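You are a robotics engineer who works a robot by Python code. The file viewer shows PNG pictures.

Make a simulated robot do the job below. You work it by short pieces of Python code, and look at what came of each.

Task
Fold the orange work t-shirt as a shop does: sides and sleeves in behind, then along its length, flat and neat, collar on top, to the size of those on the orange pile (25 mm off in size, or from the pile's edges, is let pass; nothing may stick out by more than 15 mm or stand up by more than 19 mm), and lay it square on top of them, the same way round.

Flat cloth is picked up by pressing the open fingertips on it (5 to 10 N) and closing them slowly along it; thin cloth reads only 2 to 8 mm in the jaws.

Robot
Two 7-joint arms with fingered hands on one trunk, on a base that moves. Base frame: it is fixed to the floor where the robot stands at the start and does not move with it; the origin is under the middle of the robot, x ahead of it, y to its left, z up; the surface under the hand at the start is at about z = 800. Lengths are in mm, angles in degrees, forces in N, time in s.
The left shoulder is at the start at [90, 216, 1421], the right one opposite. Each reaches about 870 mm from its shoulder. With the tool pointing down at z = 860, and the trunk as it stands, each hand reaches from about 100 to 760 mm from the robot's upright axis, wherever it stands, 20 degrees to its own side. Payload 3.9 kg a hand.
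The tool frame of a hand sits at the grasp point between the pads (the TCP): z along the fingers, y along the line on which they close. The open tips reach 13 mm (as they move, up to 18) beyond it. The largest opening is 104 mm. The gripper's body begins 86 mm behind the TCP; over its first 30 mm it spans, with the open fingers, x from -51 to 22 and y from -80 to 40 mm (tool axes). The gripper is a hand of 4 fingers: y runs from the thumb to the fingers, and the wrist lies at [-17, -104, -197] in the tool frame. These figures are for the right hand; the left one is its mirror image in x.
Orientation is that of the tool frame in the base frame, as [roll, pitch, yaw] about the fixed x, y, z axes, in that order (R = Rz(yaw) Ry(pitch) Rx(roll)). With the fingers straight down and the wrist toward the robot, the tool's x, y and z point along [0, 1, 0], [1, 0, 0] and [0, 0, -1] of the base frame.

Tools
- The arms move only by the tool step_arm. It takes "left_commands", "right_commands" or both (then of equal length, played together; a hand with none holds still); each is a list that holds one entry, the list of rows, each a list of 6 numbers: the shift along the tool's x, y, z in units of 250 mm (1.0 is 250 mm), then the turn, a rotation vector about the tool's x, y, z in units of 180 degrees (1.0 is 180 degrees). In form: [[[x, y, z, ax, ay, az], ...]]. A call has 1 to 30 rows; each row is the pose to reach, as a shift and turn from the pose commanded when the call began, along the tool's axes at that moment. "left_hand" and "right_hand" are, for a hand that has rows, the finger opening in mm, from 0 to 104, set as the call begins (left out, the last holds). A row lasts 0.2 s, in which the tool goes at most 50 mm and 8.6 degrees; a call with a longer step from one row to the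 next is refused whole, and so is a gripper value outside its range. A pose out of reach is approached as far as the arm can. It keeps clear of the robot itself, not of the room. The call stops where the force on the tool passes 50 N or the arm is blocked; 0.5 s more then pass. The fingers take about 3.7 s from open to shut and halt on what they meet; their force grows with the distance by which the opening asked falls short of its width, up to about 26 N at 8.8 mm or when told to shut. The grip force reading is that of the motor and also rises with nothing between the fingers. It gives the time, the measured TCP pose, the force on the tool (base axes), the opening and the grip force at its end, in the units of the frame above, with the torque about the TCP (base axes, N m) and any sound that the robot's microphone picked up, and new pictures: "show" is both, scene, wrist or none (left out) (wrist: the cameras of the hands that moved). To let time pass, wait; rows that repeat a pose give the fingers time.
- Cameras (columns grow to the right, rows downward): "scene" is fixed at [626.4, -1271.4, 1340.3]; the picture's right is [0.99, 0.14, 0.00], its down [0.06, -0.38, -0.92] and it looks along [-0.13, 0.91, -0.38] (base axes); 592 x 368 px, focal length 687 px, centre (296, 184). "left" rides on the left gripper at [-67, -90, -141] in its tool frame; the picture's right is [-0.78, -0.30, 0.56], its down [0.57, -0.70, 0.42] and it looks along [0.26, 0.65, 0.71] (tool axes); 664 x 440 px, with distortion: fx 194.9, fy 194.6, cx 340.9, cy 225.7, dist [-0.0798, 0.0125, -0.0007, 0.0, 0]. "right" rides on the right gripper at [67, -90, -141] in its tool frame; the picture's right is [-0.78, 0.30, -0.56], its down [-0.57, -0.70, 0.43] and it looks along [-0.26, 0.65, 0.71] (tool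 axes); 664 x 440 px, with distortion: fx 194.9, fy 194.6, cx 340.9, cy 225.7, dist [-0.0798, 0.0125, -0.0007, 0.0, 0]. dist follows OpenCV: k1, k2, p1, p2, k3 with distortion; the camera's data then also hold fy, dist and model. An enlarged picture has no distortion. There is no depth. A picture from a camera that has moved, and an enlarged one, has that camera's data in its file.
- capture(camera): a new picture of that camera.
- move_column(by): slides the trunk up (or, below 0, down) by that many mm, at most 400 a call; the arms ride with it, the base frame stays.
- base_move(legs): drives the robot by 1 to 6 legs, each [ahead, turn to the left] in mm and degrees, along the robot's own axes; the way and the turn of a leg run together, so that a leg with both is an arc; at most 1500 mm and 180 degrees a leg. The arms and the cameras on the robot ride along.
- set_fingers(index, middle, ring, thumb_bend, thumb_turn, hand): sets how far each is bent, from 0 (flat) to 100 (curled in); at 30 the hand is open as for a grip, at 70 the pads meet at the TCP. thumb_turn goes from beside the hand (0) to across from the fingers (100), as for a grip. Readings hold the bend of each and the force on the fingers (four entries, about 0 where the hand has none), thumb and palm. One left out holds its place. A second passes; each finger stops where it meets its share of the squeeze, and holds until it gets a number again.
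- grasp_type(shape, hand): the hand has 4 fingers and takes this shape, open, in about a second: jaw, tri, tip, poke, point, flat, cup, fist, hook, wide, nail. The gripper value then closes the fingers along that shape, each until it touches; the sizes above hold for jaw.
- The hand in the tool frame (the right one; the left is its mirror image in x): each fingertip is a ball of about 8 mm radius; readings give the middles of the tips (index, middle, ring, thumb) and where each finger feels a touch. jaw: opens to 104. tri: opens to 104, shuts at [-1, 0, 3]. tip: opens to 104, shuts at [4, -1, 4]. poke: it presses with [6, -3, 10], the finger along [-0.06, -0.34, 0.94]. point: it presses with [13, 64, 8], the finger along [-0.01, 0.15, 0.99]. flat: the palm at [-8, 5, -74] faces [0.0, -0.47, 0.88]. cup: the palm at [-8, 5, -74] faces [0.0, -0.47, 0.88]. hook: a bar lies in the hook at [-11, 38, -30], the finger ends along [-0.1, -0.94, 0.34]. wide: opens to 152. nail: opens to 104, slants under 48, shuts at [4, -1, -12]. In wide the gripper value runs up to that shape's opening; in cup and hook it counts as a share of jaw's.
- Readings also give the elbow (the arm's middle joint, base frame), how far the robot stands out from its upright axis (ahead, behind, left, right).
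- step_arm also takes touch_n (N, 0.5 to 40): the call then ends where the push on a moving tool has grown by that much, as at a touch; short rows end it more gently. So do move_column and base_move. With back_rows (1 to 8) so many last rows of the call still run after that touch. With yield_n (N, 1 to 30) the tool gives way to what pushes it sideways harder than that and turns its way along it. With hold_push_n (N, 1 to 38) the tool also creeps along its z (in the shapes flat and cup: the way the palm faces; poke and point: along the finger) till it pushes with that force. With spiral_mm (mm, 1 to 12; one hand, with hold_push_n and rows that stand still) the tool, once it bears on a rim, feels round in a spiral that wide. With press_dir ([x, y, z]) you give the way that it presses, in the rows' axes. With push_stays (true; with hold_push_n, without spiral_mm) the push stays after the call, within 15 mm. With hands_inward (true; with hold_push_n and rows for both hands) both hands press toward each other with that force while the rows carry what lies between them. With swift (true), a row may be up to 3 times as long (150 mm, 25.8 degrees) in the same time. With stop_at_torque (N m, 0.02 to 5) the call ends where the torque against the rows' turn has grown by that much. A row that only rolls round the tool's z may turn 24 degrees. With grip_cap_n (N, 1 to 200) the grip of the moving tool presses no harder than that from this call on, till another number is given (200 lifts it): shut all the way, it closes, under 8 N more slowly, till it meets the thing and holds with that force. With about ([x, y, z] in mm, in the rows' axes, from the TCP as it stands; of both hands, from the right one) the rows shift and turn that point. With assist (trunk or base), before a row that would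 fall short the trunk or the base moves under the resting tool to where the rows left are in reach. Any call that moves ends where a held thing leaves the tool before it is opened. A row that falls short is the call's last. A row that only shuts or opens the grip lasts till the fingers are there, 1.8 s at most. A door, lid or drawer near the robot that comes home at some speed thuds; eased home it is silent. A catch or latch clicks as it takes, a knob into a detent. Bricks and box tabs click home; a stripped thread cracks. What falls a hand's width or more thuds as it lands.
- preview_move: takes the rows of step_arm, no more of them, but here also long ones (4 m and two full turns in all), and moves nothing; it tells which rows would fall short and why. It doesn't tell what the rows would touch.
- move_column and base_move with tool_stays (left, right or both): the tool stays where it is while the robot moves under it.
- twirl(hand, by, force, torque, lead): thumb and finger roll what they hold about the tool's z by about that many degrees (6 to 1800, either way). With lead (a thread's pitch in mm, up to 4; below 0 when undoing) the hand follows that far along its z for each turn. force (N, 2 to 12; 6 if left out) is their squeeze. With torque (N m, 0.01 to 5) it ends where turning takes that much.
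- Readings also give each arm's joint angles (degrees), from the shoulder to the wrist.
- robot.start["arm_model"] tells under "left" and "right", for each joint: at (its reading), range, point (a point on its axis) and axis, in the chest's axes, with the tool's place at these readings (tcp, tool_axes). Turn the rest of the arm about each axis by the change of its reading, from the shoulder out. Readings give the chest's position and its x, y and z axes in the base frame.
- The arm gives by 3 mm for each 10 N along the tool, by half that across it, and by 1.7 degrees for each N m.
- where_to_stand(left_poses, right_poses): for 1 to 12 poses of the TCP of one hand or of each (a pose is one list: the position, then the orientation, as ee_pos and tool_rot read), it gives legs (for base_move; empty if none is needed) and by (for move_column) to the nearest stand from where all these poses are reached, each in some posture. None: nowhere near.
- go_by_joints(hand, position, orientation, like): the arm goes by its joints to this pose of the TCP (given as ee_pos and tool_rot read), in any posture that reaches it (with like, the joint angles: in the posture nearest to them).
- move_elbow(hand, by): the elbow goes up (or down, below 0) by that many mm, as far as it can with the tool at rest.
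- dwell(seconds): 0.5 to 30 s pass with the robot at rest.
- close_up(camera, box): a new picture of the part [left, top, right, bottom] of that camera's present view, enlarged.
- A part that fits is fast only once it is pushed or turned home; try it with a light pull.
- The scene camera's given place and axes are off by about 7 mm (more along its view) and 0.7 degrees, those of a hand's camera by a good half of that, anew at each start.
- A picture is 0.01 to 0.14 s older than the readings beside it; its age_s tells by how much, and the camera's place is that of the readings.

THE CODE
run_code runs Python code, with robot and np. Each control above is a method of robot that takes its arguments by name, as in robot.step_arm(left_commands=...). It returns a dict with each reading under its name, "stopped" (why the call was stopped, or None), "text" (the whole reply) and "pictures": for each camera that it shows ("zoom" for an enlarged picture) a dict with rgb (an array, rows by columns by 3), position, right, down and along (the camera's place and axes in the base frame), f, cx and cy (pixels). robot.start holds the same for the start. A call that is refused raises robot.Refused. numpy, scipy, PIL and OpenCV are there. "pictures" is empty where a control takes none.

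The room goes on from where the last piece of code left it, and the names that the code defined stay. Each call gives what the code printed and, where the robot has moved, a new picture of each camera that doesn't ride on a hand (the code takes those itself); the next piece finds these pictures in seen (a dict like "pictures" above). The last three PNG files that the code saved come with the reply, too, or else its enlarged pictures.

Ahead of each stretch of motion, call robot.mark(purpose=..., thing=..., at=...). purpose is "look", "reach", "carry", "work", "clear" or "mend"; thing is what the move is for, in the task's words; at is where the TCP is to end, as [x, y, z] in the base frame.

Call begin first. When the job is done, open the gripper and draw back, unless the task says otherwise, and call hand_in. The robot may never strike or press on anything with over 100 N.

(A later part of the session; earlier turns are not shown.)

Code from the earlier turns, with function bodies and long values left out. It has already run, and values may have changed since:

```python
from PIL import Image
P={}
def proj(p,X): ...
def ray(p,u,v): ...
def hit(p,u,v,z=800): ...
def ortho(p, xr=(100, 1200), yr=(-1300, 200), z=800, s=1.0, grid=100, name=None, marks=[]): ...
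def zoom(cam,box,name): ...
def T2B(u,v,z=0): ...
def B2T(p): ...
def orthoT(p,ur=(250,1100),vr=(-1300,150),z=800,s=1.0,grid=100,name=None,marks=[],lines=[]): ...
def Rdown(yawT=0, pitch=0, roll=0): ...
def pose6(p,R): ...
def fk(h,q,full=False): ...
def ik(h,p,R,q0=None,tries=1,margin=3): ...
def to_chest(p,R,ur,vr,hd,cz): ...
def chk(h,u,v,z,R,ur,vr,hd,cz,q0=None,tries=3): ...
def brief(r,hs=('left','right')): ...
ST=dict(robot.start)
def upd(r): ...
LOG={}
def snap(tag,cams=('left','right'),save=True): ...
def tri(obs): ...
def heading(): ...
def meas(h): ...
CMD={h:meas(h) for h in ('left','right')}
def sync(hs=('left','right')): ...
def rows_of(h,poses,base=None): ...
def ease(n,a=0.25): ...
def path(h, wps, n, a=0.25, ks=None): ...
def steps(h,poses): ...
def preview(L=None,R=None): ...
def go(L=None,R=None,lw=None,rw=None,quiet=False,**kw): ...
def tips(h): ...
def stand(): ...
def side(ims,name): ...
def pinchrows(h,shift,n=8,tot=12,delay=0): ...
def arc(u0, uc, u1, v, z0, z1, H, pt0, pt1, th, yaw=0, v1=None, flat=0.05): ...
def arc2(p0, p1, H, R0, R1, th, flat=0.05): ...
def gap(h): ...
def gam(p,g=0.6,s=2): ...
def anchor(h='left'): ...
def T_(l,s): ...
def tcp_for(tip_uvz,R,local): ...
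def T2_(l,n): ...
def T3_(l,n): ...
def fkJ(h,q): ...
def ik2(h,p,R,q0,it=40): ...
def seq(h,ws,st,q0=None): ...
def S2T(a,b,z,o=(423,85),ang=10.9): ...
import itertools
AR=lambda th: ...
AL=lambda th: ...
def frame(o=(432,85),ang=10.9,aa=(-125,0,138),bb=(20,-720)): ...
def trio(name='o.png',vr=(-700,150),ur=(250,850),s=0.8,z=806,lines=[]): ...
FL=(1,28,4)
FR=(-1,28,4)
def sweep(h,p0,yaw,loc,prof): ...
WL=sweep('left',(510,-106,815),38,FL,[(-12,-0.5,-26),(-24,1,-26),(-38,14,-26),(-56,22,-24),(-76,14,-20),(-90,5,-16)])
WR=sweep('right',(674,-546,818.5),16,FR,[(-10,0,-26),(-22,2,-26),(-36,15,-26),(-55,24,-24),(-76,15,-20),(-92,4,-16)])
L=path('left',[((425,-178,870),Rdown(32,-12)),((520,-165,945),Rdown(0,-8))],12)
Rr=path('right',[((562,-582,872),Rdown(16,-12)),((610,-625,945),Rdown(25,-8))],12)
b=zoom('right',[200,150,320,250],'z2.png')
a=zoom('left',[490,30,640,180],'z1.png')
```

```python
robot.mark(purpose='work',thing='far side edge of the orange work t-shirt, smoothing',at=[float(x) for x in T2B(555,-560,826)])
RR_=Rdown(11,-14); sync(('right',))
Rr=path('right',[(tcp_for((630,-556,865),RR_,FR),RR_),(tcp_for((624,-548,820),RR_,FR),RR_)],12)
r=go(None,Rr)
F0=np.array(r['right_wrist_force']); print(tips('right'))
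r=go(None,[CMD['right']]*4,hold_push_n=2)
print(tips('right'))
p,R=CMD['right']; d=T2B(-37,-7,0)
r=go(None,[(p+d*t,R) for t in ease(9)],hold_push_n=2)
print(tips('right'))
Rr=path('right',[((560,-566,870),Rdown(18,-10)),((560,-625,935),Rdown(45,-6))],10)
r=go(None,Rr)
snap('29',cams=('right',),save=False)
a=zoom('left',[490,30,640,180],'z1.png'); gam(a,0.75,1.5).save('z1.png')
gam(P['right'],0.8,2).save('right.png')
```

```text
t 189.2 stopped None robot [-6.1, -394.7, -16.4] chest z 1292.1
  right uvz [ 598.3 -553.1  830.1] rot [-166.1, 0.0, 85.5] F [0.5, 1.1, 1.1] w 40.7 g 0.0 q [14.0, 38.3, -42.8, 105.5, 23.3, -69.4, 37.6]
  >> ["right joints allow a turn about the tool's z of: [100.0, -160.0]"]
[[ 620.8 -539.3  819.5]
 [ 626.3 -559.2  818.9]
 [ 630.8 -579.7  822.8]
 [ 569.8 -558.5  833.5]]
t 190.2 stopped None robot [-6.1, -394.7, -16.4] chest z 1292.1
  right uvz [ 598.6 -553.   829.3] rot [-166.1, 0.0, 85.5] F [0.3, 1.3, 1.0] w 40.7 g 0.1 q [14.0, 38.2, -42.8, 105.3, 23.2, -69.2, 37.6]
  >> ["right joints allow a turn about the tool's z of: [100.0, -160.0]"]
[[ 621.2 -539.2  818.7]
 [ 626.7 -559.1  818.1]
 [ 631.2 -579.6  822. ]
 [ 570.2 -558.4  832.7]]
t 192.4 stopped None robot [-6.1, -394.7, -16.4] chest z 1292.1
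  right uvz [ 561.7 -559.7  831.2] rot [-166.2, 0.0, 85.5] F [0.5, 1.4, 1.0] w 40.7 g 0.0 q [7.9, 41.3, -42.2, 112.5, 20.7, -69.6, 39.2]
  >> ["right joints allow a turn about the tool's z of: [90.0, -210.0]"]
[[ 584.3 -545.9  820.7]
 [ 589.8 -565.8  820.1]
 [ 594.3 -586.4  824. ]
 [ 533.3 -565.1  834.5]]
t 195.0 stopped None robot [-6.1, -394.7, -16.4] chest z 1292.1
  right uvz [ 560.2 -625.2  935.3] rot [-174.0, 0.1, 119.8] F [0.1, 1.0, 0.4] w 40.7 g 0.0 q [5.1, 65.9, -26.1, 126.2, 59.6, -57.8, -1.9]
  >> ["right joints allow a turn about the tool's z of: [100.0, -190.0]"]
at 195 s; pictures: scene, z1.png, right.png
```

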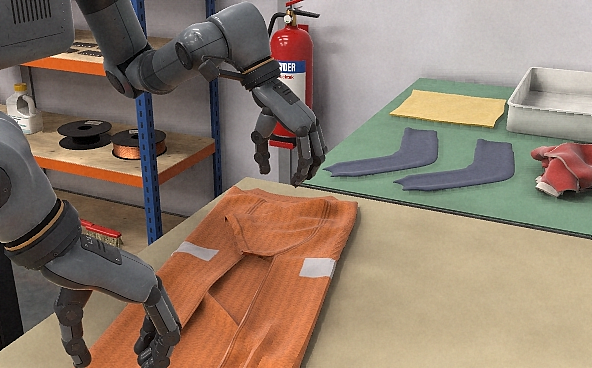

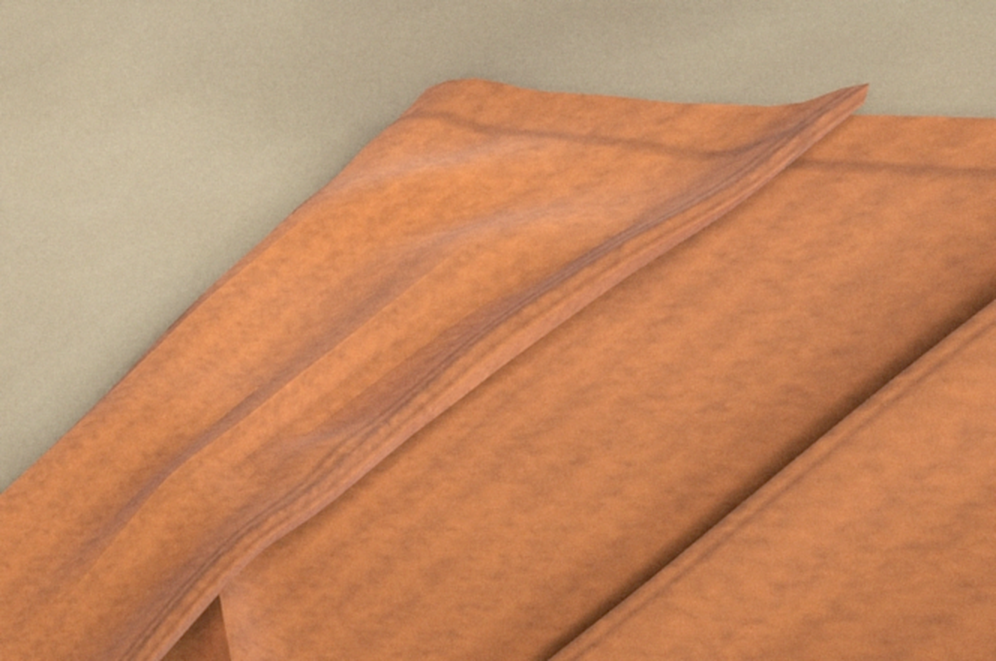

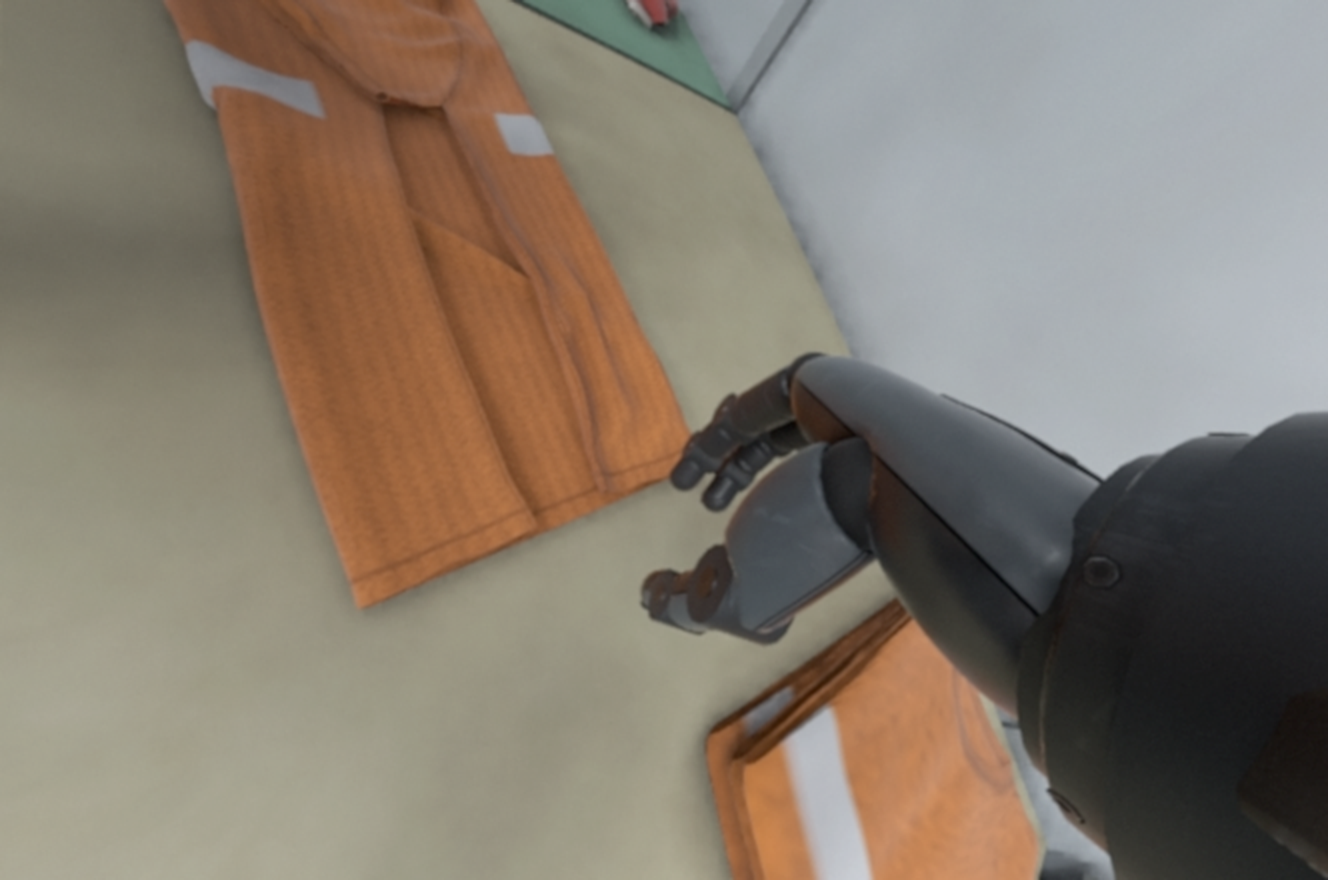

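```python
print('hem corners',[B2T(hit(LOG['29_right'],u/2,v/2,807)).round() for u,v in [(361,608),(537,533),(607,492)]],B2T(hit(LOG['27_zr'],745/1.5,158/1.5,808)).round(),B2T(hit(LOG['27_zr'],273/1.5,579/1.5,807)).round())
c=zoom('scene',[215,170,375,250],'z3.png'); gam(c,0.9,2).save('z3.png'); LOG['30_zs']=c
a=zoom('left',[320,290,470,440],'z1.png'); gam(a,0.75,1.5).save('z1.png'); LOG['30_zl']=a
res=[]
for ur,hd,cz in itertools.product((40,70,100),(0,6,12,18),(1340,1290,1240)):
    W=lambda a,yaw,p1:[(S2T(a,-650,815),Rdown(yaw,0)),(S2T(a,-520,970),Rdown(yaw,0)),(S2T(a,-355,1070),Rdown(yaw,0)),(S2T(a,-200,990),Rdown(yaw,0)),(S2T(a,-80,830),Rdown(yaw,0)),(S2T(a,-90,840),Rdown(yaw,p1)),(S2T(a,-20,835),Rdown(yaw,p1/2))]
    l=seq('left',W(112,-79,-26),(ur,-385,hd,cz),q0=ST['left_joint angles']); r_=seq('right',W(-108,101,22),(ur,-385,hd,cz),q0=ST['right_joint angles'])
    res.append((max(x[0] for x in l+r_),ur,hd,cz,[x[0] for x in l],[x[0] for x in r_],l,r_))
res.sort(key=lambda x:x[0])
for x in res[:10]: print(x[:6])
for x in res[0][6]+res[0][7]: print(x)
```

```text
hem corners [array([ 427., -617.,  807.]), array([ 530., -598.,  807.]), array([ 589., -579.,  807.])] [ 683. -570.  808.] [ 426. -617.  807.]
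(10, 40, 6, 1240, [10, 0, 0, 0, 0, 0, 0], [0, 0, 0, 0, 0, 0, 0])
(16, 70, 6, 1290, [7, 0, 0, 0, 0, 0, 0], [0, 16, 0, 0, 0, 0, 8])
(25, 100, 12, 1340, [25, 0, 0, 0, 0, 0, 0], [0, 9, 6, 0, 0, 0, 2])
(26, 40, 6, 1290, [26, 0, 0, 0, 0, 0, 0], [0, 0, 0, 0, 0, 0, 13])
(28, 40, 12, 1240, [28, 0, 0, 0, 0, 0, 0], [0, 20, 0, 0, 0, 0, 0])
(33, 100, 6, 1340, [9, 0, 0, 0, 0, 0, 0], [0, 0, 0, 0, 0, 0, 33])
(35, 100, 6, 1290, [0, 0, 0, 0, 0, 0, 0], [0, 28, 35, 0, 0, 0, 9])
(37, 70, 6, 1340, [27, 0, 0, 0, 0, 0, 0], [0, 0, 0, 0, 0, 0, 37])
(42, 100, 12, 1290, [5, 0, 0, 0, 0, 0, 0], [0, 42, 27, 0, 0, 0, 0])
(44, 70, 12, 1340, [44, 0, 0, 0, 0, 0, 0], [0, 0, 0, 0, 0, 0, 2])
(10, [71, -11, -64, 25, 91, -47, -51], [322.0, 85.0, -98.0], [594.0, -100.0, -226.0])
(0, [58, 24, -49, 84, 76, -69, -27], [344.0, 270.0, -117.0], [593.0, 24.0, -74.0])
(0, [51, 44, -30, 101, 89, -86, -31], [308.0, 376.0, -98.0], [579.0, 189.0, 26.0])
(0, [33, 54, -18, 98, 93, -87, -52], [233.0, 434.0, -126.0], [566.0, 343.0, -53.0])
(0, [25, 49, -17, 74, 89, -84, -81], [209.0, 424.0, -162.0], [556.0, 463.0, -213.0])
(0, [29, 52, -32, 88, 68, -84, -60], [221.0, 426.0, -149.0], [565.0, 356.0, -178.0])
(0, [26, 54, -22, 75, 82, -84, -79], [207.0, 440.0, -143.0], [555.0, 476.0, -190.0])
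(0, [2, 68, -29, 120, 91, -62, -66], [104.0, -485.0, -121.0], [404.0, -332.0, -228.0])
(0, [5, 21, -13, 139, 64, -110, -40], [124.0, -318.0, -270.0], [393.0, -202.0, -74.0])
(0, [32, 11, -34, 134, 60, -107, -10], [254.0, -246.0, -229.0], [379.0, -38.0, 26.0])
(0, [42, 3, -57, 111, 47, -84, -5], [277.0, -187.0, -209.0], [365.0, 116.0, -54.0])
(0, [43, -15, -71, 71, 43, -57, -12], [248.0, -98.0, -201.0], [355.0, 236.0, -213.0])
(0, [35, -2, -71, 84, 50, -37, -22], [240.0, -169.0, -234.0], [361.0, 160.0, -257.0])
(0, [54, -18, -80, 61, 56, -36, -9], [267.0, -75.0, -167.0], [353.0, 260.0, -232.0])
at 195 s; pictures: z3.png, z1.png
```

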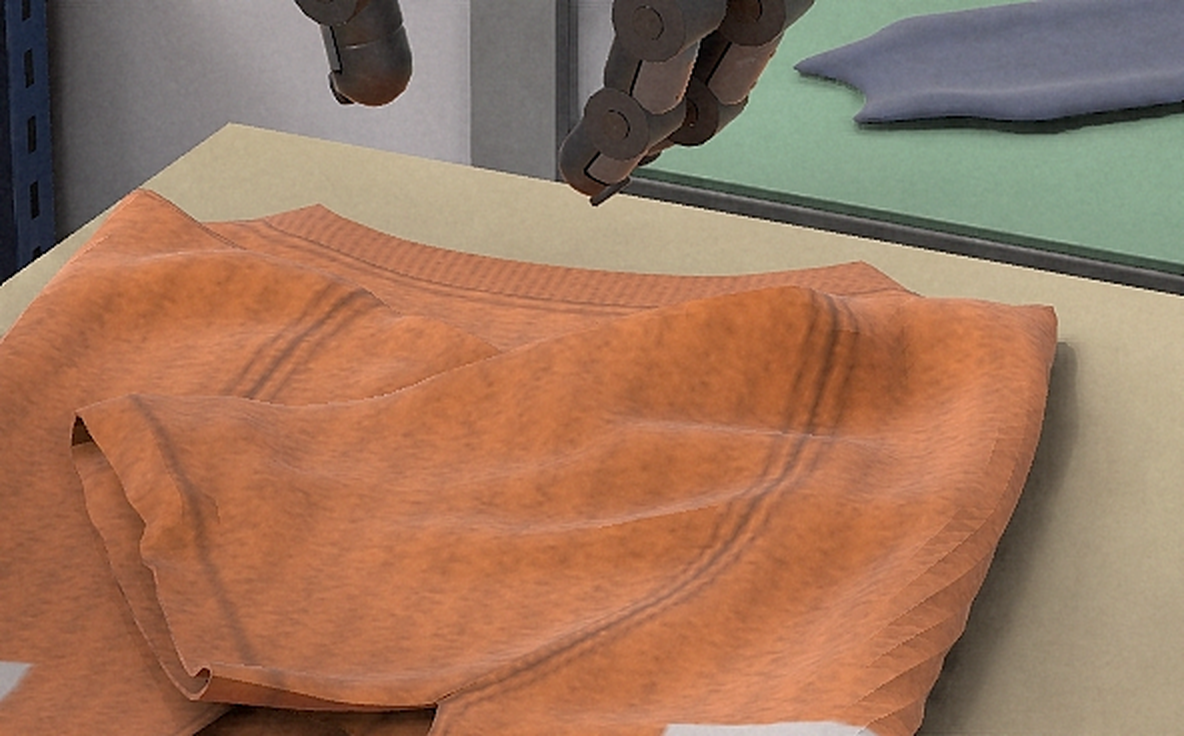

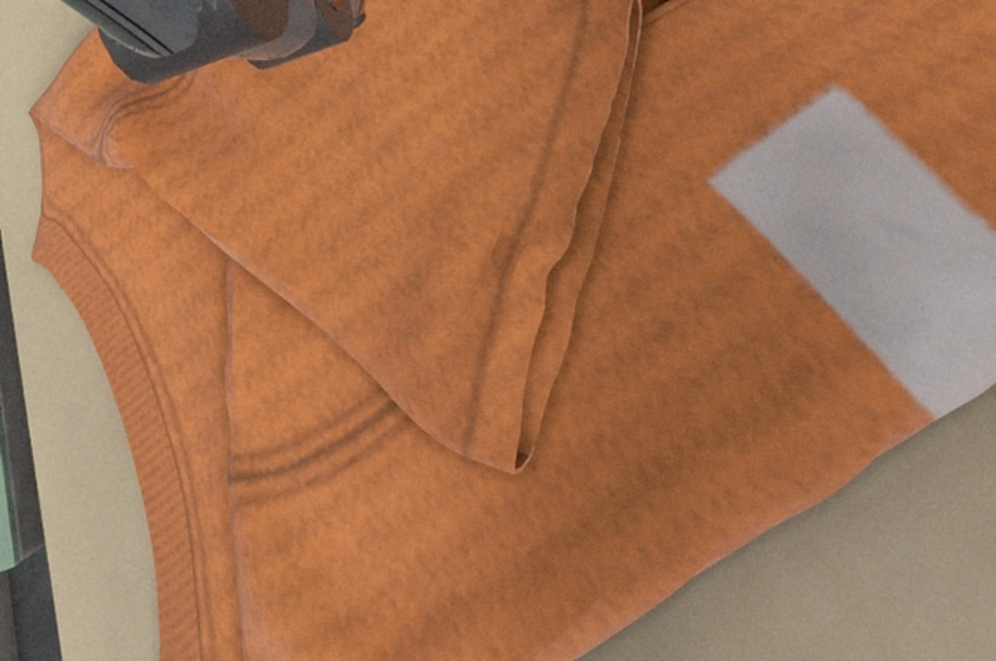

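```python
def T4_(l,s): return tri([('30_zl',l[0]/1.5,l[1]/1.5),('30_zs',s[0]/2,s[1]/2)])
print('far armhole top',T4_((105,160),(805,288)))
print('far corner',T4_((30,113),(1055,308)))
print('far collar tip',T4_((32,259),(862,262)))
print('sleeve tip',T4_((517,472),(75,418)))
print('near armhole top',T4_((230,470),(355,288)))
print('scene: tips',[B2T(hit(LOG['30_zs'],u/2,v/2,803)).round() for u,v in [(320,205),(862,262)]],'near corner',[B2T(hit(LOG['30_zs'],142/2,190/2,z)).round() for z in (810,820,830)])
```

```text
far armhole top (array([519.9,  16.1, 825.4]), [7.6, 7.6])
far corner (array([565.3,  79.1, 801.6]), [7.6, 7.6])
far collar tip (array([503.8, 100.7, 795.8]), [7.3, 7.3])
sleeve tip (array([ 383.5, -108.8,  823.1]), [4.9, 4.9])
near armhole top (array([406.1,  -2.9, 816.5]), [4.7, 4.7])
scene: tips [array([361.,  76., 803.]), array([510.,  99., 803.])] near corner [array([320.,  51., 810.]), array([332.,  31., 820.]), array([343.,  10., 830.])]
at 195 s; pictures: none, as the robot has not moved
```

```python
W=lambda a,yaw,p1:[(S2T(a,-650,815),Rdown(yaw,0)),(S2T(a,-520,970),Rdown(yaw,0)),(S2T(a,-355,1070),Rdown(yaw,0)),(S2T(a,-200,990),Rdown(yaw,0)),(S2T(a,-80,830),Rdown(yaw,0)),(S2T(a,-90,840),Rdown(yaw,p1)),(S2T(a,-20,835),Rdown(yaw,p1/2))]
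for hd,cz in itertools.product((-1,8,16),(1350,1325,1292)):
    l=seq('left',W(108,-79,-26),(100,-385,hd,cz),q0=ST['left_joint angles']); r_=seq('right',W(-112,101,22),(100,-385,hd,cz),q0=ST['right_joint angles'])
    print(hd,cz,[x[0] for x in l],[x[0] for x in r_])
sync()
YL,YR=-79.6,100.4
ea=np.array([np.cos(np.radians(10.4)),np.sin(np.radians(10.4)),0]); eb=np.array([-ea[1],ea[0],0])
CN=np.array([426,-617,0.]); CF=np.array([683,-570,0.])
pL=CF-21*ea+42*eb+[0,0,855]; pR=CN+19*ea+42*eb+[0,0,860]
print(pL,pR)
L=path('left',[((600,-340,935),Rdown(-45,-4)),(tuple(pL),Rdown(YL,0))],20)
Rr=path('right',[((490,-615,915),Rdown(78,-2)),(tuple(pR),Rdown(YR,0))],20)
preview(L,Rr)
```

```text
-1 1350 [0, 0, 0, 0, 0, 0, 0] [0, 0, 0, 0, 80, 0, 58]
-1 1325 [0, 0, 0, 0, 0, 0, 0] [0, 0, 0, 0, 59, 0, 55]
-1 1292 [0, 0, 0, 0, 0, 0, 0] [0, 28, 0, 0, 20, 0, 47]
8 1350 [17, 0, 0, 0, 0, 0, 0] [0, 0, 0, 0, 0, 0, 46]
8 1325 [6, 0, 0, 0, 0, 0, 0] [0, 11, 4, 0, 0, 0, 15]
8 1292 [0, 0, 0, 0, 0, 0, 0] [0, 34, 73, 0, 0, 0, 1]
16 1350 [45, 0, 0, 0, 0, 0, 0] [0, 13, 12, 0, 0, 0, 0]
16 1325 [33, 0, 0, 0, 0, 0, 0] [0, 32, 28, 0, 0, 0, 0]
16 1292 [17, 0, 0, 0, 0, 0, 0] [0, 54, 41, 0, 0, 0, 0]
[ 654.76319501 -532.48090028  855.        ] [ 437.10605384 -572.26013447  860.        ]
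L steps [33.1  5.5]
R steps [15.1  3.7]
every row is in reach
left fingertips at the last pose, as now bent (base frame): [[478.0, -715.0, 852.0], [498.0, -716.0, 852.0], [519.0, -717.0, 855.0], [492.0, -659.0, 853.0]]
right fingertips at the last pose, as now bent (base frame): [[263.0, -640.0, 856.0], [283.0, -640.0, 856.0], [304.0, -642.0, 860.0], [267.0, -696.0, 857.0]]
at 195 s; pictures: scene
```

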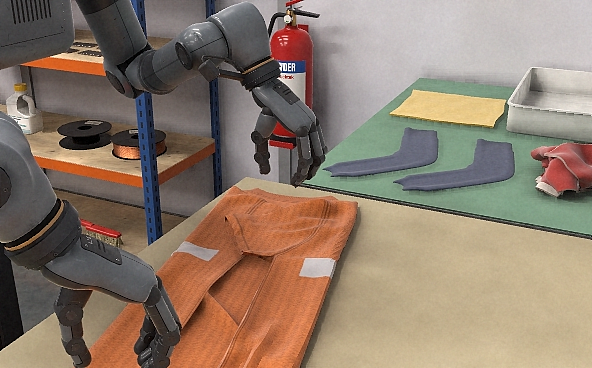

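```python
robot.mark(purpose='reach',thing='hem corners of the orange work t-shirt',at=[float(x) for x in T2B(655,-532,812)])
r=go(L,Rr,lw=50,rw=50,grip_cap_n=10)
snap('31')
a=orthoT(P['left'],ur=(560,760),vr=(-650,-420),s=2.6,grid=50,z=803,marks=tips('left')); b=orthoT(P['right'],ur=(350,550),vr=(-680,-450),s=2.6,grid=50,z=808,marks=tips('right'))
side([a,b],'o.png')
```

```text
t 199.6 stopped None robot [-6.1, -394.7, -16.4] chest z 1291.8
  left uvz [ 654.  -534.2  855.8] rot [179.8, 0.2, -5.1] F [0.1, 0.1, 0.2] w 48.3 g 0.0 q [45.0, 6.5, -52.2, 67.4, 56.6, -55.5, -28.9]
  right uvz [ 437.2 -571.8  859.3] rot [179.8, -0.3, 174.8] F [0.3, 0.5, 0.2] w 48.3 g 0.0 q [2.7, 65.2, -35.2, 126.4, 84.1, -61.8, -63.5]
  >> ["left joints allow a turn about the tool's z of: [30.0, -70.0]", "right joints allow a turn about the tool's z of: [130.0, -210.0]"]
at 200 s; pictures: scene, left.png, right.png, o.png
```

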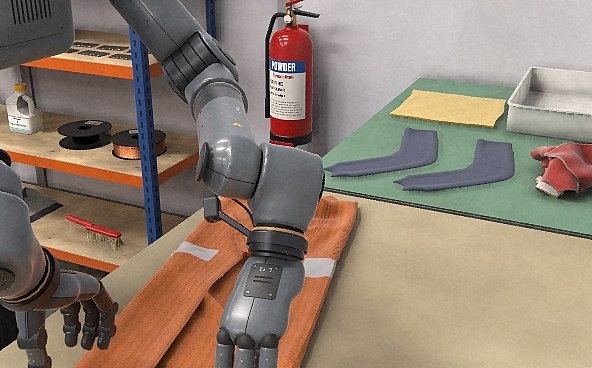

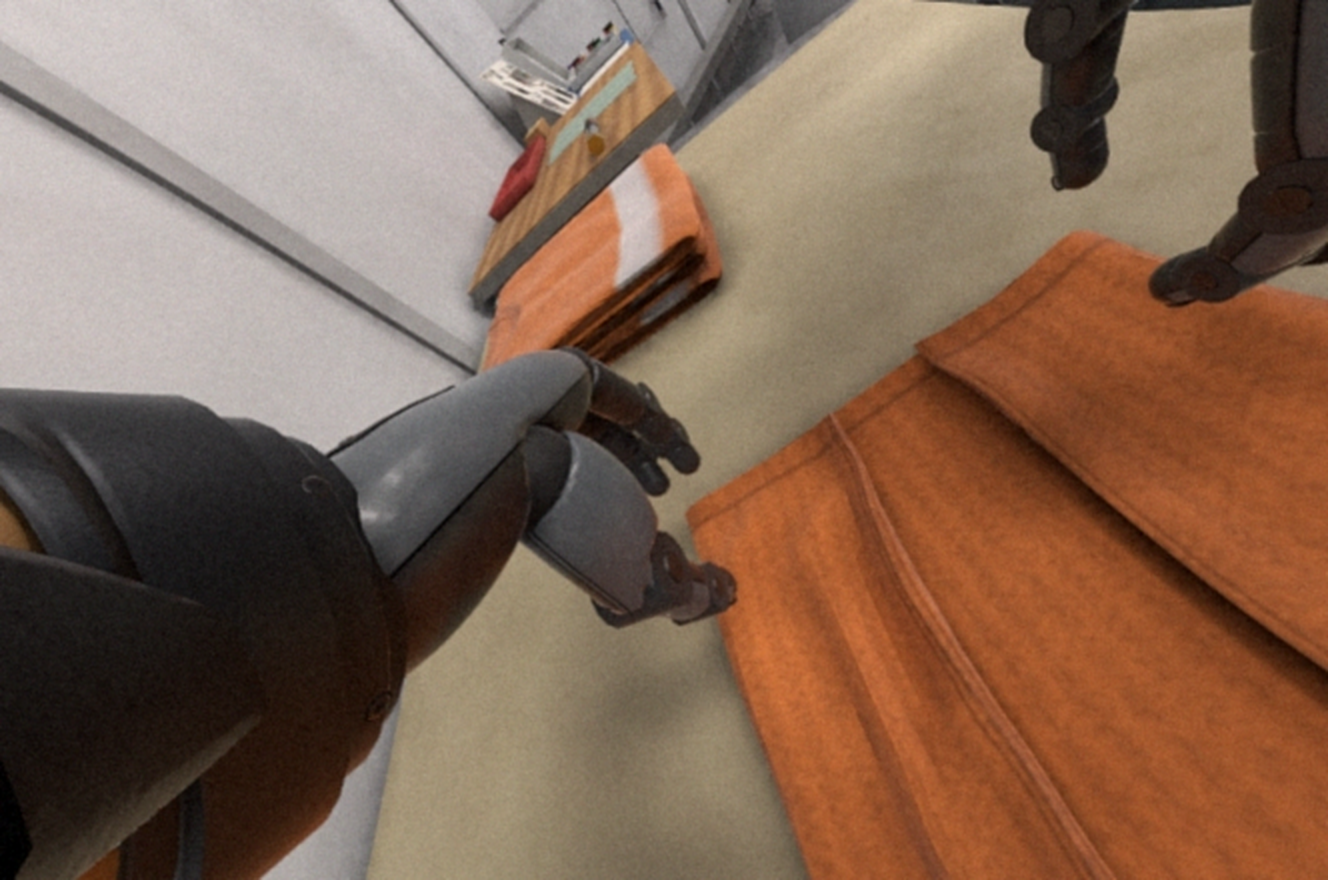

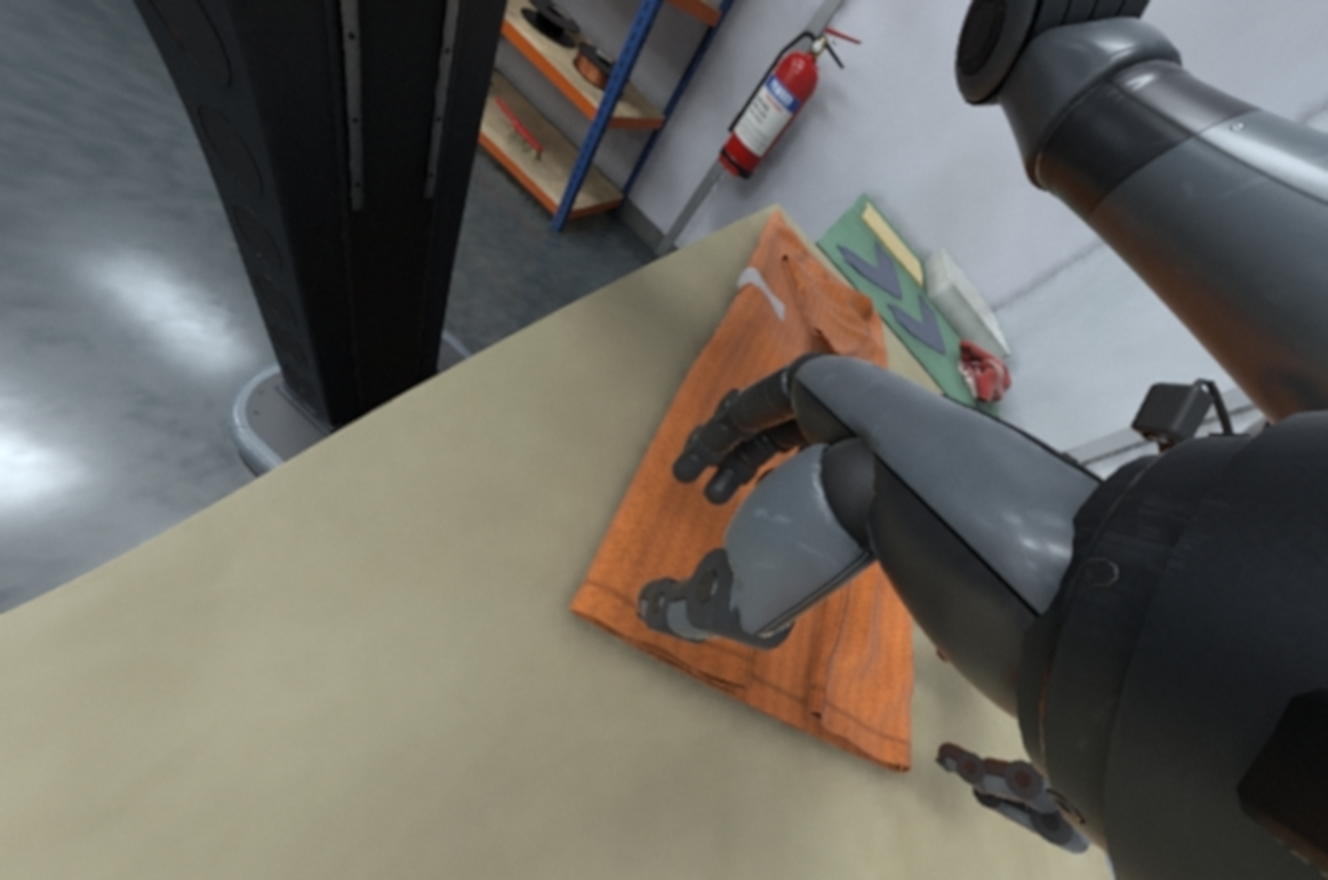

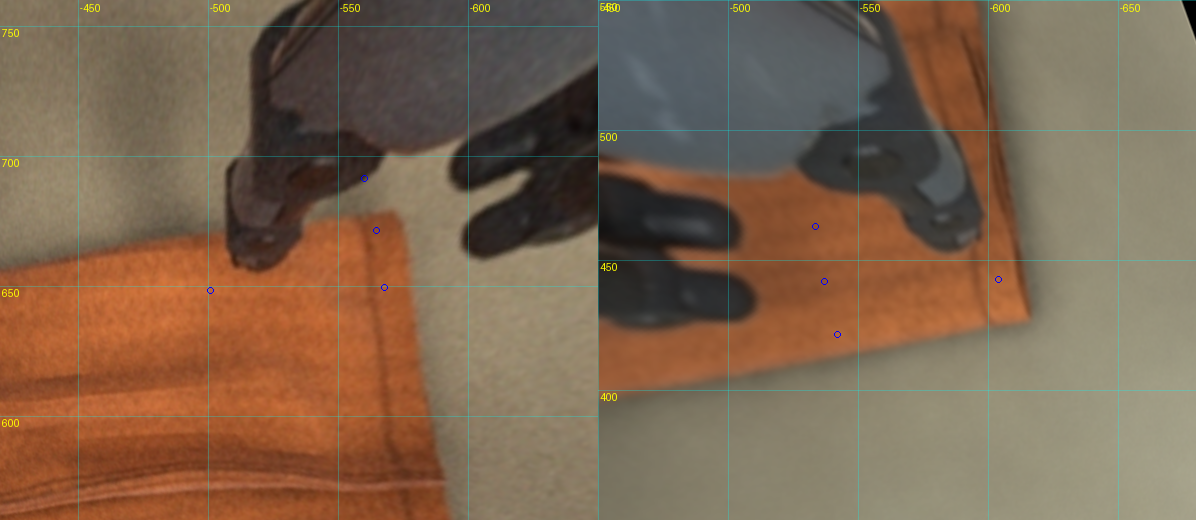

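```python
LOG['31_pile']=zoom('left',[225,60,385,200],'z0.png')
L=path('left',[((651.5,-534,818),Rdown(YL,-0.5))],6); Rr=path('right',[((437.5,-571.5,823),Rdown(YR,-0.3))],6)
r=go(L,Rr,quiet=True)
r=go([CMD['left']]*6,[CMD['right']]*6,hold_push_n=5)
for h in ('left','right'): print(tips(h),r[h+'_wrist_torque'])
robot.mark(purpose='work',thing='hem of the orange work t-shirt, folding it up to the shoulders',at=[float(x) for x in T2B(555,25,835)])
r=go(pinchrows('left',-10,n=6,tot=13),pinchrows('right',10,n=6,tot=13),lw=0,rw=0,hold_push_n=5)
for h in ('left','right'): print(tips(h),gap(h),r[h+'_fingertips'])
a=zoom('left',[290,180,500,320],'z1.png'); b=zoom('right',[240,200,420,340],'z2.png')
snap('32',save=False)
side([Image.fromarray(P[c]['rgb']) for c in ('left','right')],'both.png')
```

```text
>> ["left joints allow a turn about the tool's z of: [20.0, -60.0]", "right joints allow a turn about the tool's z of: [120.0, -210.0]"]
t 202.9 stopped None robot [-6.1, -394.7, -16.4] chest z 1291.8
  left uvz [ 650.6 -534.5  812.2] rot [-179.9, 0.2, -5.1] F [1.0, -0.4, 3.7] w 49.1 g 0.2 q [44.7, 3.0, -53.6, 58.5, 57.9, -50.6, -33.8]
  right uvz [ 437.3 -571.2  817.6] rot [-179.8, -0.1, 174.8] F [-0.2, 0.2, 4.4] w 49.8 g 0.1 q [3.2, 60.9, -39.5, 120.3, 80.5, -59.9, -66.8]
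  >> ["left joints allow a turn about the tool's z of: [20.0, -60.0]", "right joints allow a turn about the tool's z of: [120.0, -210.0]"]
[[ 646.1 -568.3  808.4]
 [ 667.8 -565.1  807.9]
 [ 687.8 -560.5  810.8]
 [ 644.9 -501.1  809.3]] [-0.02, 0.02, -0.01]
[[ 421.6 -541.5  814.4]
 [ 441.7 -536.7  813.5]
 [ 462.9 -532.9  817.4]
 [ 443.5 -604.2  814.3]] [-0.1, 0.01, 0.02]
t 205.6 stopped None robot [-6.1, -394.7, -16.4] chest z 1291.8
  left uvz [ 648.7 -524.7  812.3] rot [-179.8, 0.2, -5.0] F [0.7, 0.3, 5.3] w 0.0 g 10.4 q [43.3, 4.8, -53.4, 61.3, 57.4, -51.3, -33.3]
  right uvz [ 435.6 -561.   818.8] rot [-179.7, 0.0, 174.8] F [0.2, 0.8, 4.6] w 0.0 g 9.8 q [3.5, 60.1, -40.4, 121.1, 78.7, -59.7, -65.0]
  >> ["left joints allow a turn about the tool's z of: [20.0, -60.0]", "right joints allow a turn about the tool's z of: [110.0, -210.0]"]
[[ 643.2 -531.9  807.7]
 [ 660.6 -528.3  807.9]
 [ 677.4 -519.5  812.1]
 [ 647.3 -511.3  808.6]] [21.0, 21.6, 31.4] [[-6.7, 6.1, 4.6], [11.0, 5.7, 4.3], [29.1, 0.1, 0.1], [1.0, -13.4, 3.7]]
[[ 428.1 -556.6  813.2]
 [ 445.5 -553.   814.8]
 [ 464.9 -553.4  818.5]
 [ 438.5 -574.   815.5]] [20.3, 22.1, 33.7] [[6.6, 5.6, 5.6], [-11.1, 6.1, 4.0], [-30.2, 2.3, 0.3], [-0.5, -13.3, 3.4]]
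at 206 s; pictures: scene, z1.png, z2.png, both.png
```

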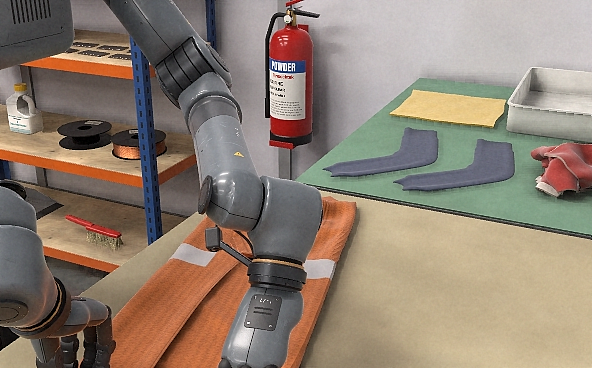

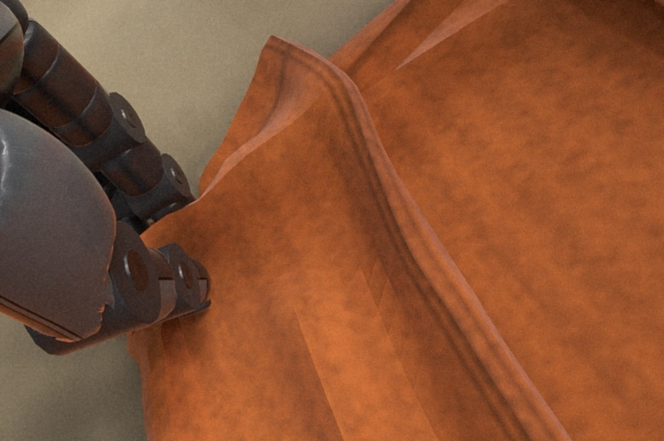

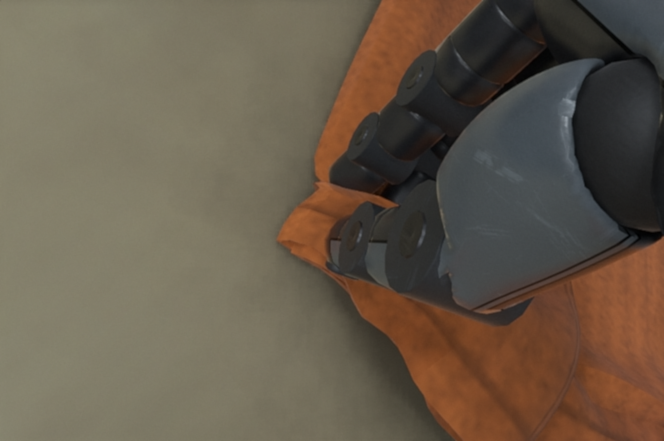

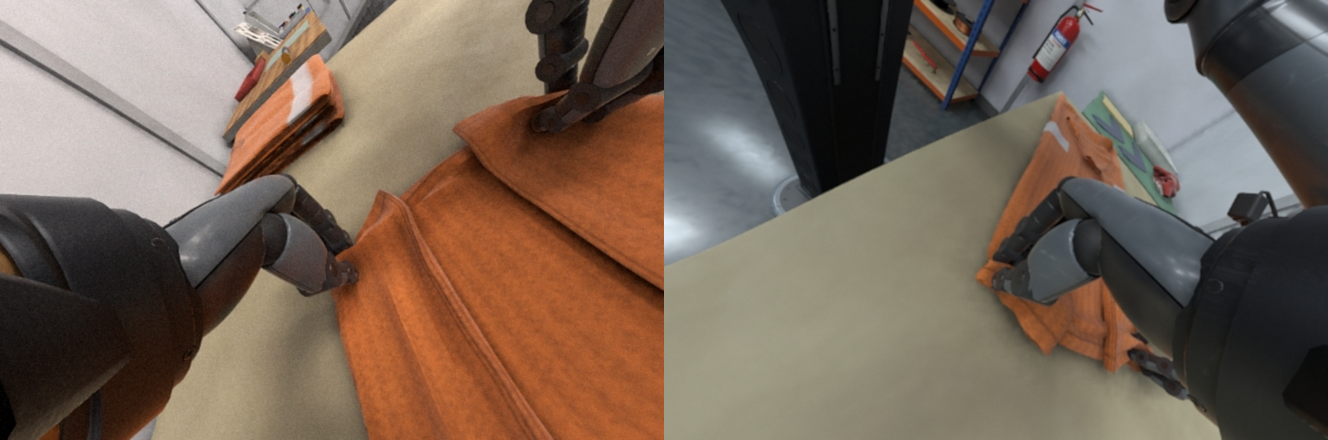

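```python
sync()
def S3(a,b,z): return S2T(a,b,z,(437,67),10.0)
def farc(a,z0,z1,yaw,th,H=243,b0=-619,b1=-105):
    fl=0.13 if th<90 else 0.07
    return arc2(S3(a,b0,z0),S3(a,b1,z1),H,Rdown(yaw,0),Rdown(yaw,0),th,flat=fl)
AL=lambda th: farc(105.6,812.5,828,YL,th); AR=lambda th: farc(-110.6,819,833,YR,th)
e=ease(6)
r=go([AL(8*t) for t in e],[AR(8*t) for t in e],grip_cap_n=18)
print(gap('left'),gap('right'),anchor('left'),anchor('right'))
e=ease(20)
L=[AL(8+82*t) for t in e]; Rr=[AR(8+82*t) for t in e]
preview(L,Rr)
snap('33',save=False)
side([Image.fromarray(P[c]['rgb']) for c in ('left','right')],'both.png')
```

```text
t 207.4 stopped None robot [-6.1, -394.7, -16.4] chest z 1291.8
  left uvz [ 647.2 -512.   843.4] rot [-179.7, -0.3, -5.0] F [0.0, -0.4, -0.1] w 0.0 g 17.8 q [41.7, 9.4, -52.3, 71.4, 55.1, -55.7, -29.0]
  right uvz [ 433.9 -550.6  849.8] rot [-179.7, -0.1, 174.8] F [0.2, 0.7, 0.0] w 0.0 g 18.1 q [3.8, 62.1, -38.7, 126.5, 78.8, -61.3, -60.2]
  >> ["left joints allow a turn about the tool's z of: [40.0, -70.0]", "right joints allow a turn about the tool's z of: [130.0, -210.0]"]
[20.1, 21.0, 30.0] [20.1, 21.0, 32.4] [ 0.1 -0.4 -0.1] [0.  0.7 0. ]
L steps [23.3  0. ]
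R steps [23.3  0. ]
every row is in reach
left fingertips at the last pose, as now bent (base frame): [[503.0, -428.0, 1056.0], [521.0, -429.0, 1056.0], [539.0, -425.0, 1061.0], [512.0, -411.0, 1058.0]]
right fingertips at the last pose, as now bent (base frame): [[288.0, -396.0, 1062.0], [306.0, -397.0, 1062.0], [325.0, -402.0, 1066.0], [295.0, -415.0, 1063.0]]
at 207 s; pictures: scene, both.png
```

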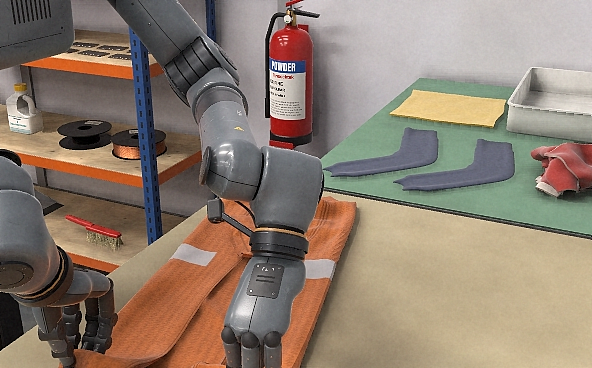

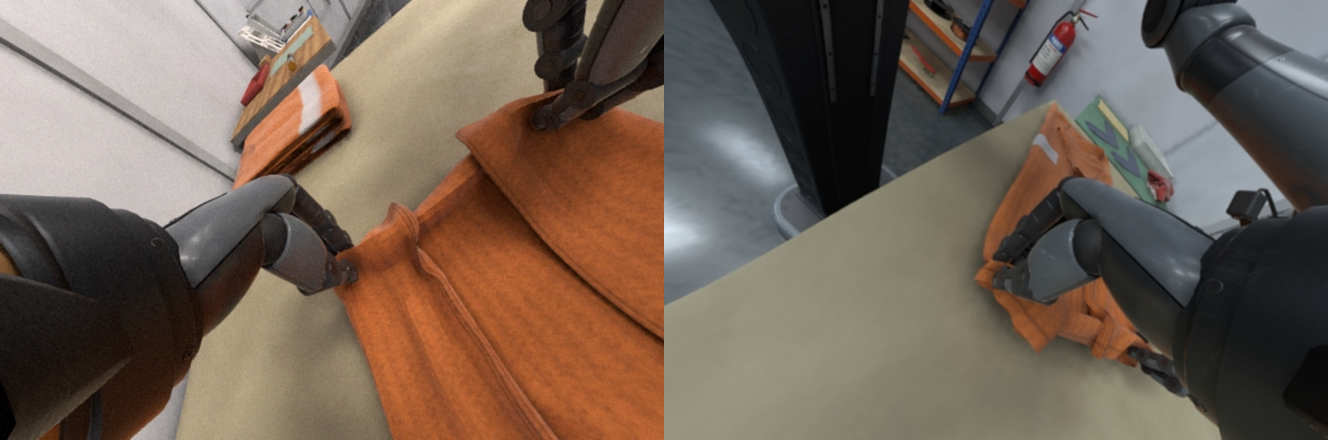

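```python
AL=lambda th: farc(105.6+3*min(1,th/40),812.5,828,YL,th); AR=lambda th: farc(-110.6-3*min(1,th/40),819,833,YR,th)
e=ease(22)
L=[AL(8+82*t) for t in e]; Rr=[AR(8+82*t) for t in e]
r=go(L,Rr)
print(gap('left'),gap('right'),anchor('left'),anchor('right'))
snap('34')
e=ease(22)
L=[AL(90+84*t) for t in e]; Rr=[AR(90+84*t) for t in e]
preview(L,Rr)
```

```text
t 212.1 stopped None robot [-6.1, -394.7, -16.4] chest z 1291.9
  left uvz [ 606.9 -271.1 1061.1] rot [-180.0, -0.1, -4.9] F [0.2, -0.5, -0.1] w 0.0 g 17.9 q [28.4, 45.9, -20.0, 119.3, 78.9, -84.8, -26.2]
  right uvz [ 388.2 -309.4 1066.7] rot [179.9, 0.0, 174.9] F [0.4, 0.7, 0.0] w 0.0 g 17.5 q [22.5, 13.5, -46.6, 139.9, 52.0, -102.0, -13.8]
  >> ["left joints allow a turn about the tool's z of: [170.0, -90.0]", "right joints allow a turn about the tool's z of: [40.0, -200.0]"]
[20.1, 21.0, 30.0] [20.1, 21.0, 32.4] [ 0.3 -0.4 -0.1] [0.2 0.8 0. ]
L steps [21.6  0. ]
R steps [21.6  0. ]
every row is in reach
left fingertips at the last pose, as now bent (base frame): [[530.0, -177.0, 846.0], [548.0, -178.0, 846.0], [567.0, -174.0, 850.0], [540.0, -160.0, 848.0]]
right fingertips at the last pose, as now bent (base frame): [[309.0, -145.0, 850.0], [327.0, -146.0, 850.0], [346.0, -151.0, 854.0], [316.0, -164.0, 851.0]]
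at 212 s; pictures: scene, left.png, right.png
```

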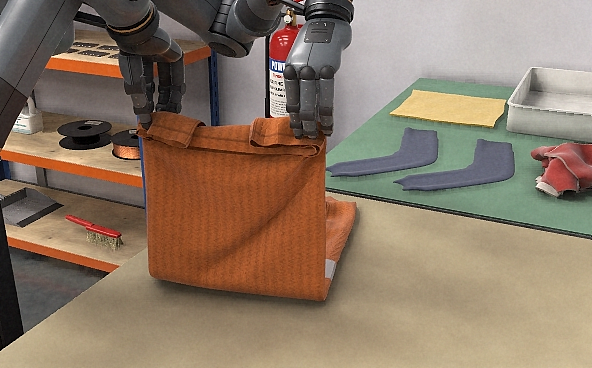

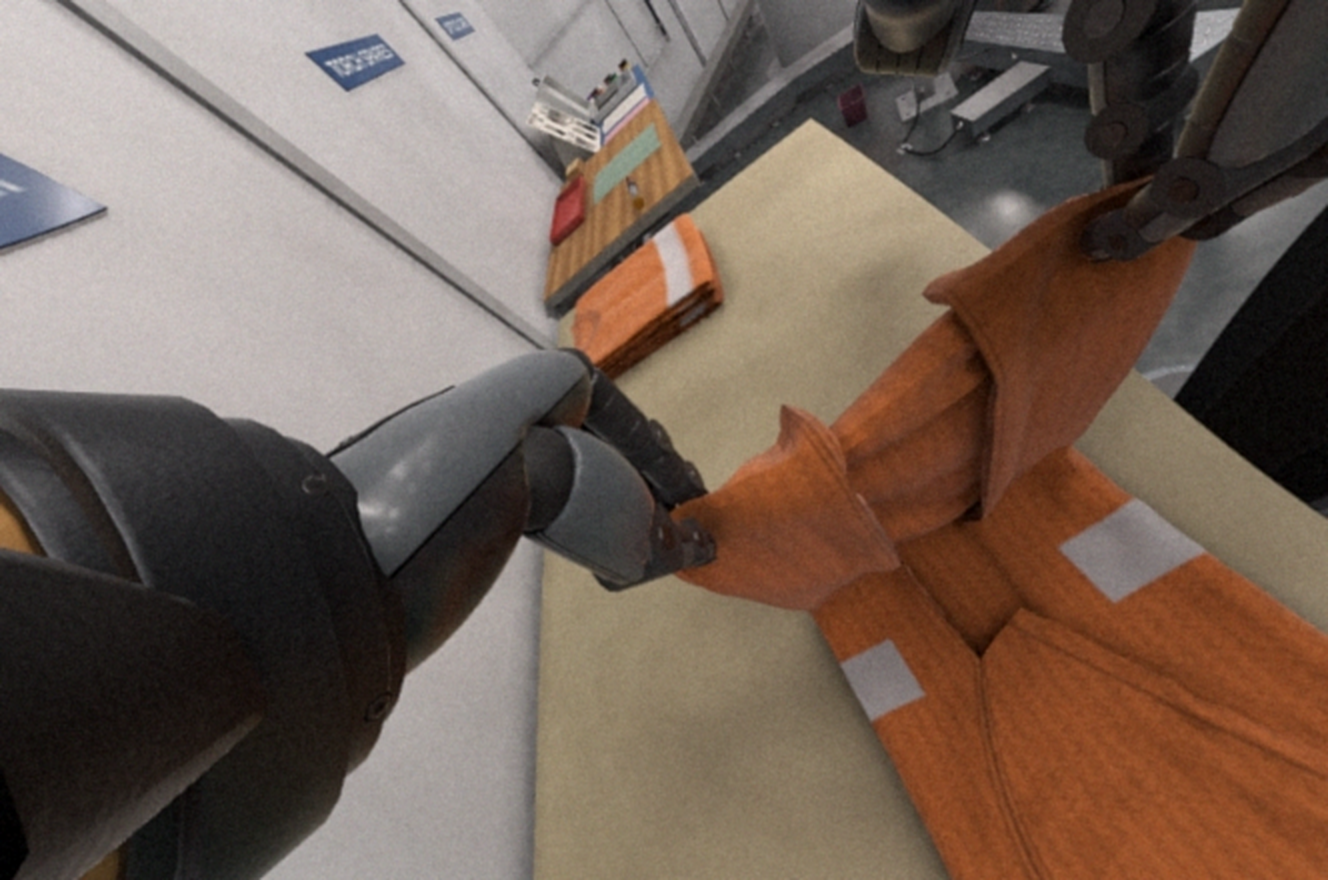

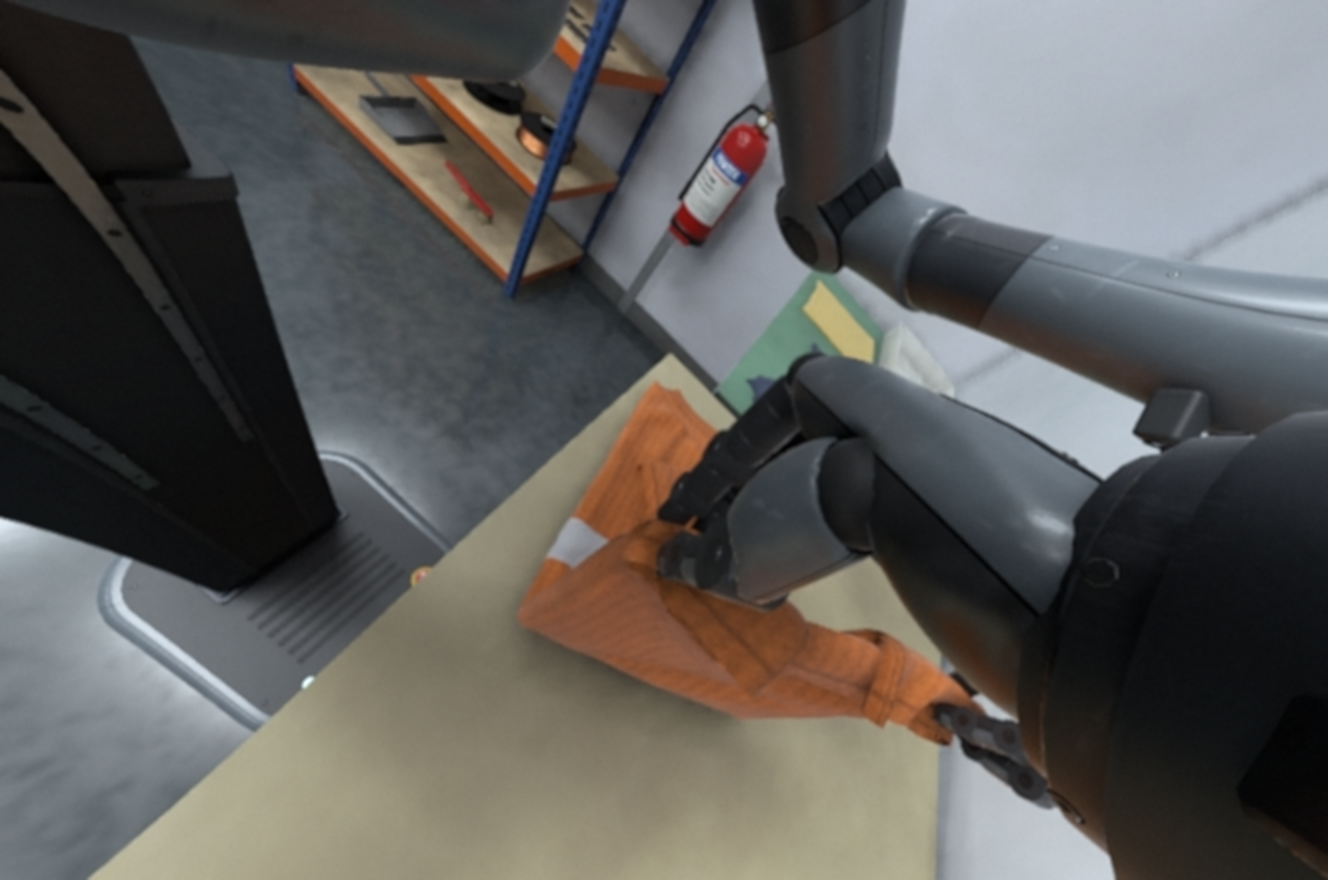

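```python
LOG['34_pile']=zoom('left',[270,90,380,200],'z0.png')
r=go(L,Rr)
print(gap('left'),gap('right'),anchor('left'),anchor('right'))
snap('35')
fr=lambda:[[S3(a,b,0) for b in (10,-380)] for a in (-125,138)]+[[S3(a,b,0) for a in (-150,160)] for b in (0,-355)]
trio(vr=(-450,150),ur=(250,750),s=1.2,z=810,lines=fr())
```

```text
t 217.3 stopped None robot [-6.1, -394.7, -16.4] chest z 1292.2
  left uvz [563.9 -21.8 851.2] rot [-179.8, -0.4, -4.9] F [-0.2, -0.6, 0.1] w 0.0 g 17.8 q [1.2, 50.8, -5.8, 93.9, 86.1, -77.9, -75.6]
  right uvz [344.1 -61.4 855.4] rot [-179.9, -0.2, 175.0] F [0.4, 0.6, 0.6] w 0.0 g 17.9 q [57.4, -8.7, -94.3, 81.8, 49.4, -42.7, 8.6]
  >> ["left joints allow a turn about the tool's z of: [130.0, -80.0]", "right joints allow a turn about the tool's z of: [30.0, -20.0]"]
[20.1, 21.0, 30.0] [20.1, 21.0, 32.4] [-0.  -0.6  0.1] [0.2 0.7 0.6]
at 218 s; pictures: scene, left.png, right.png, o.png
```

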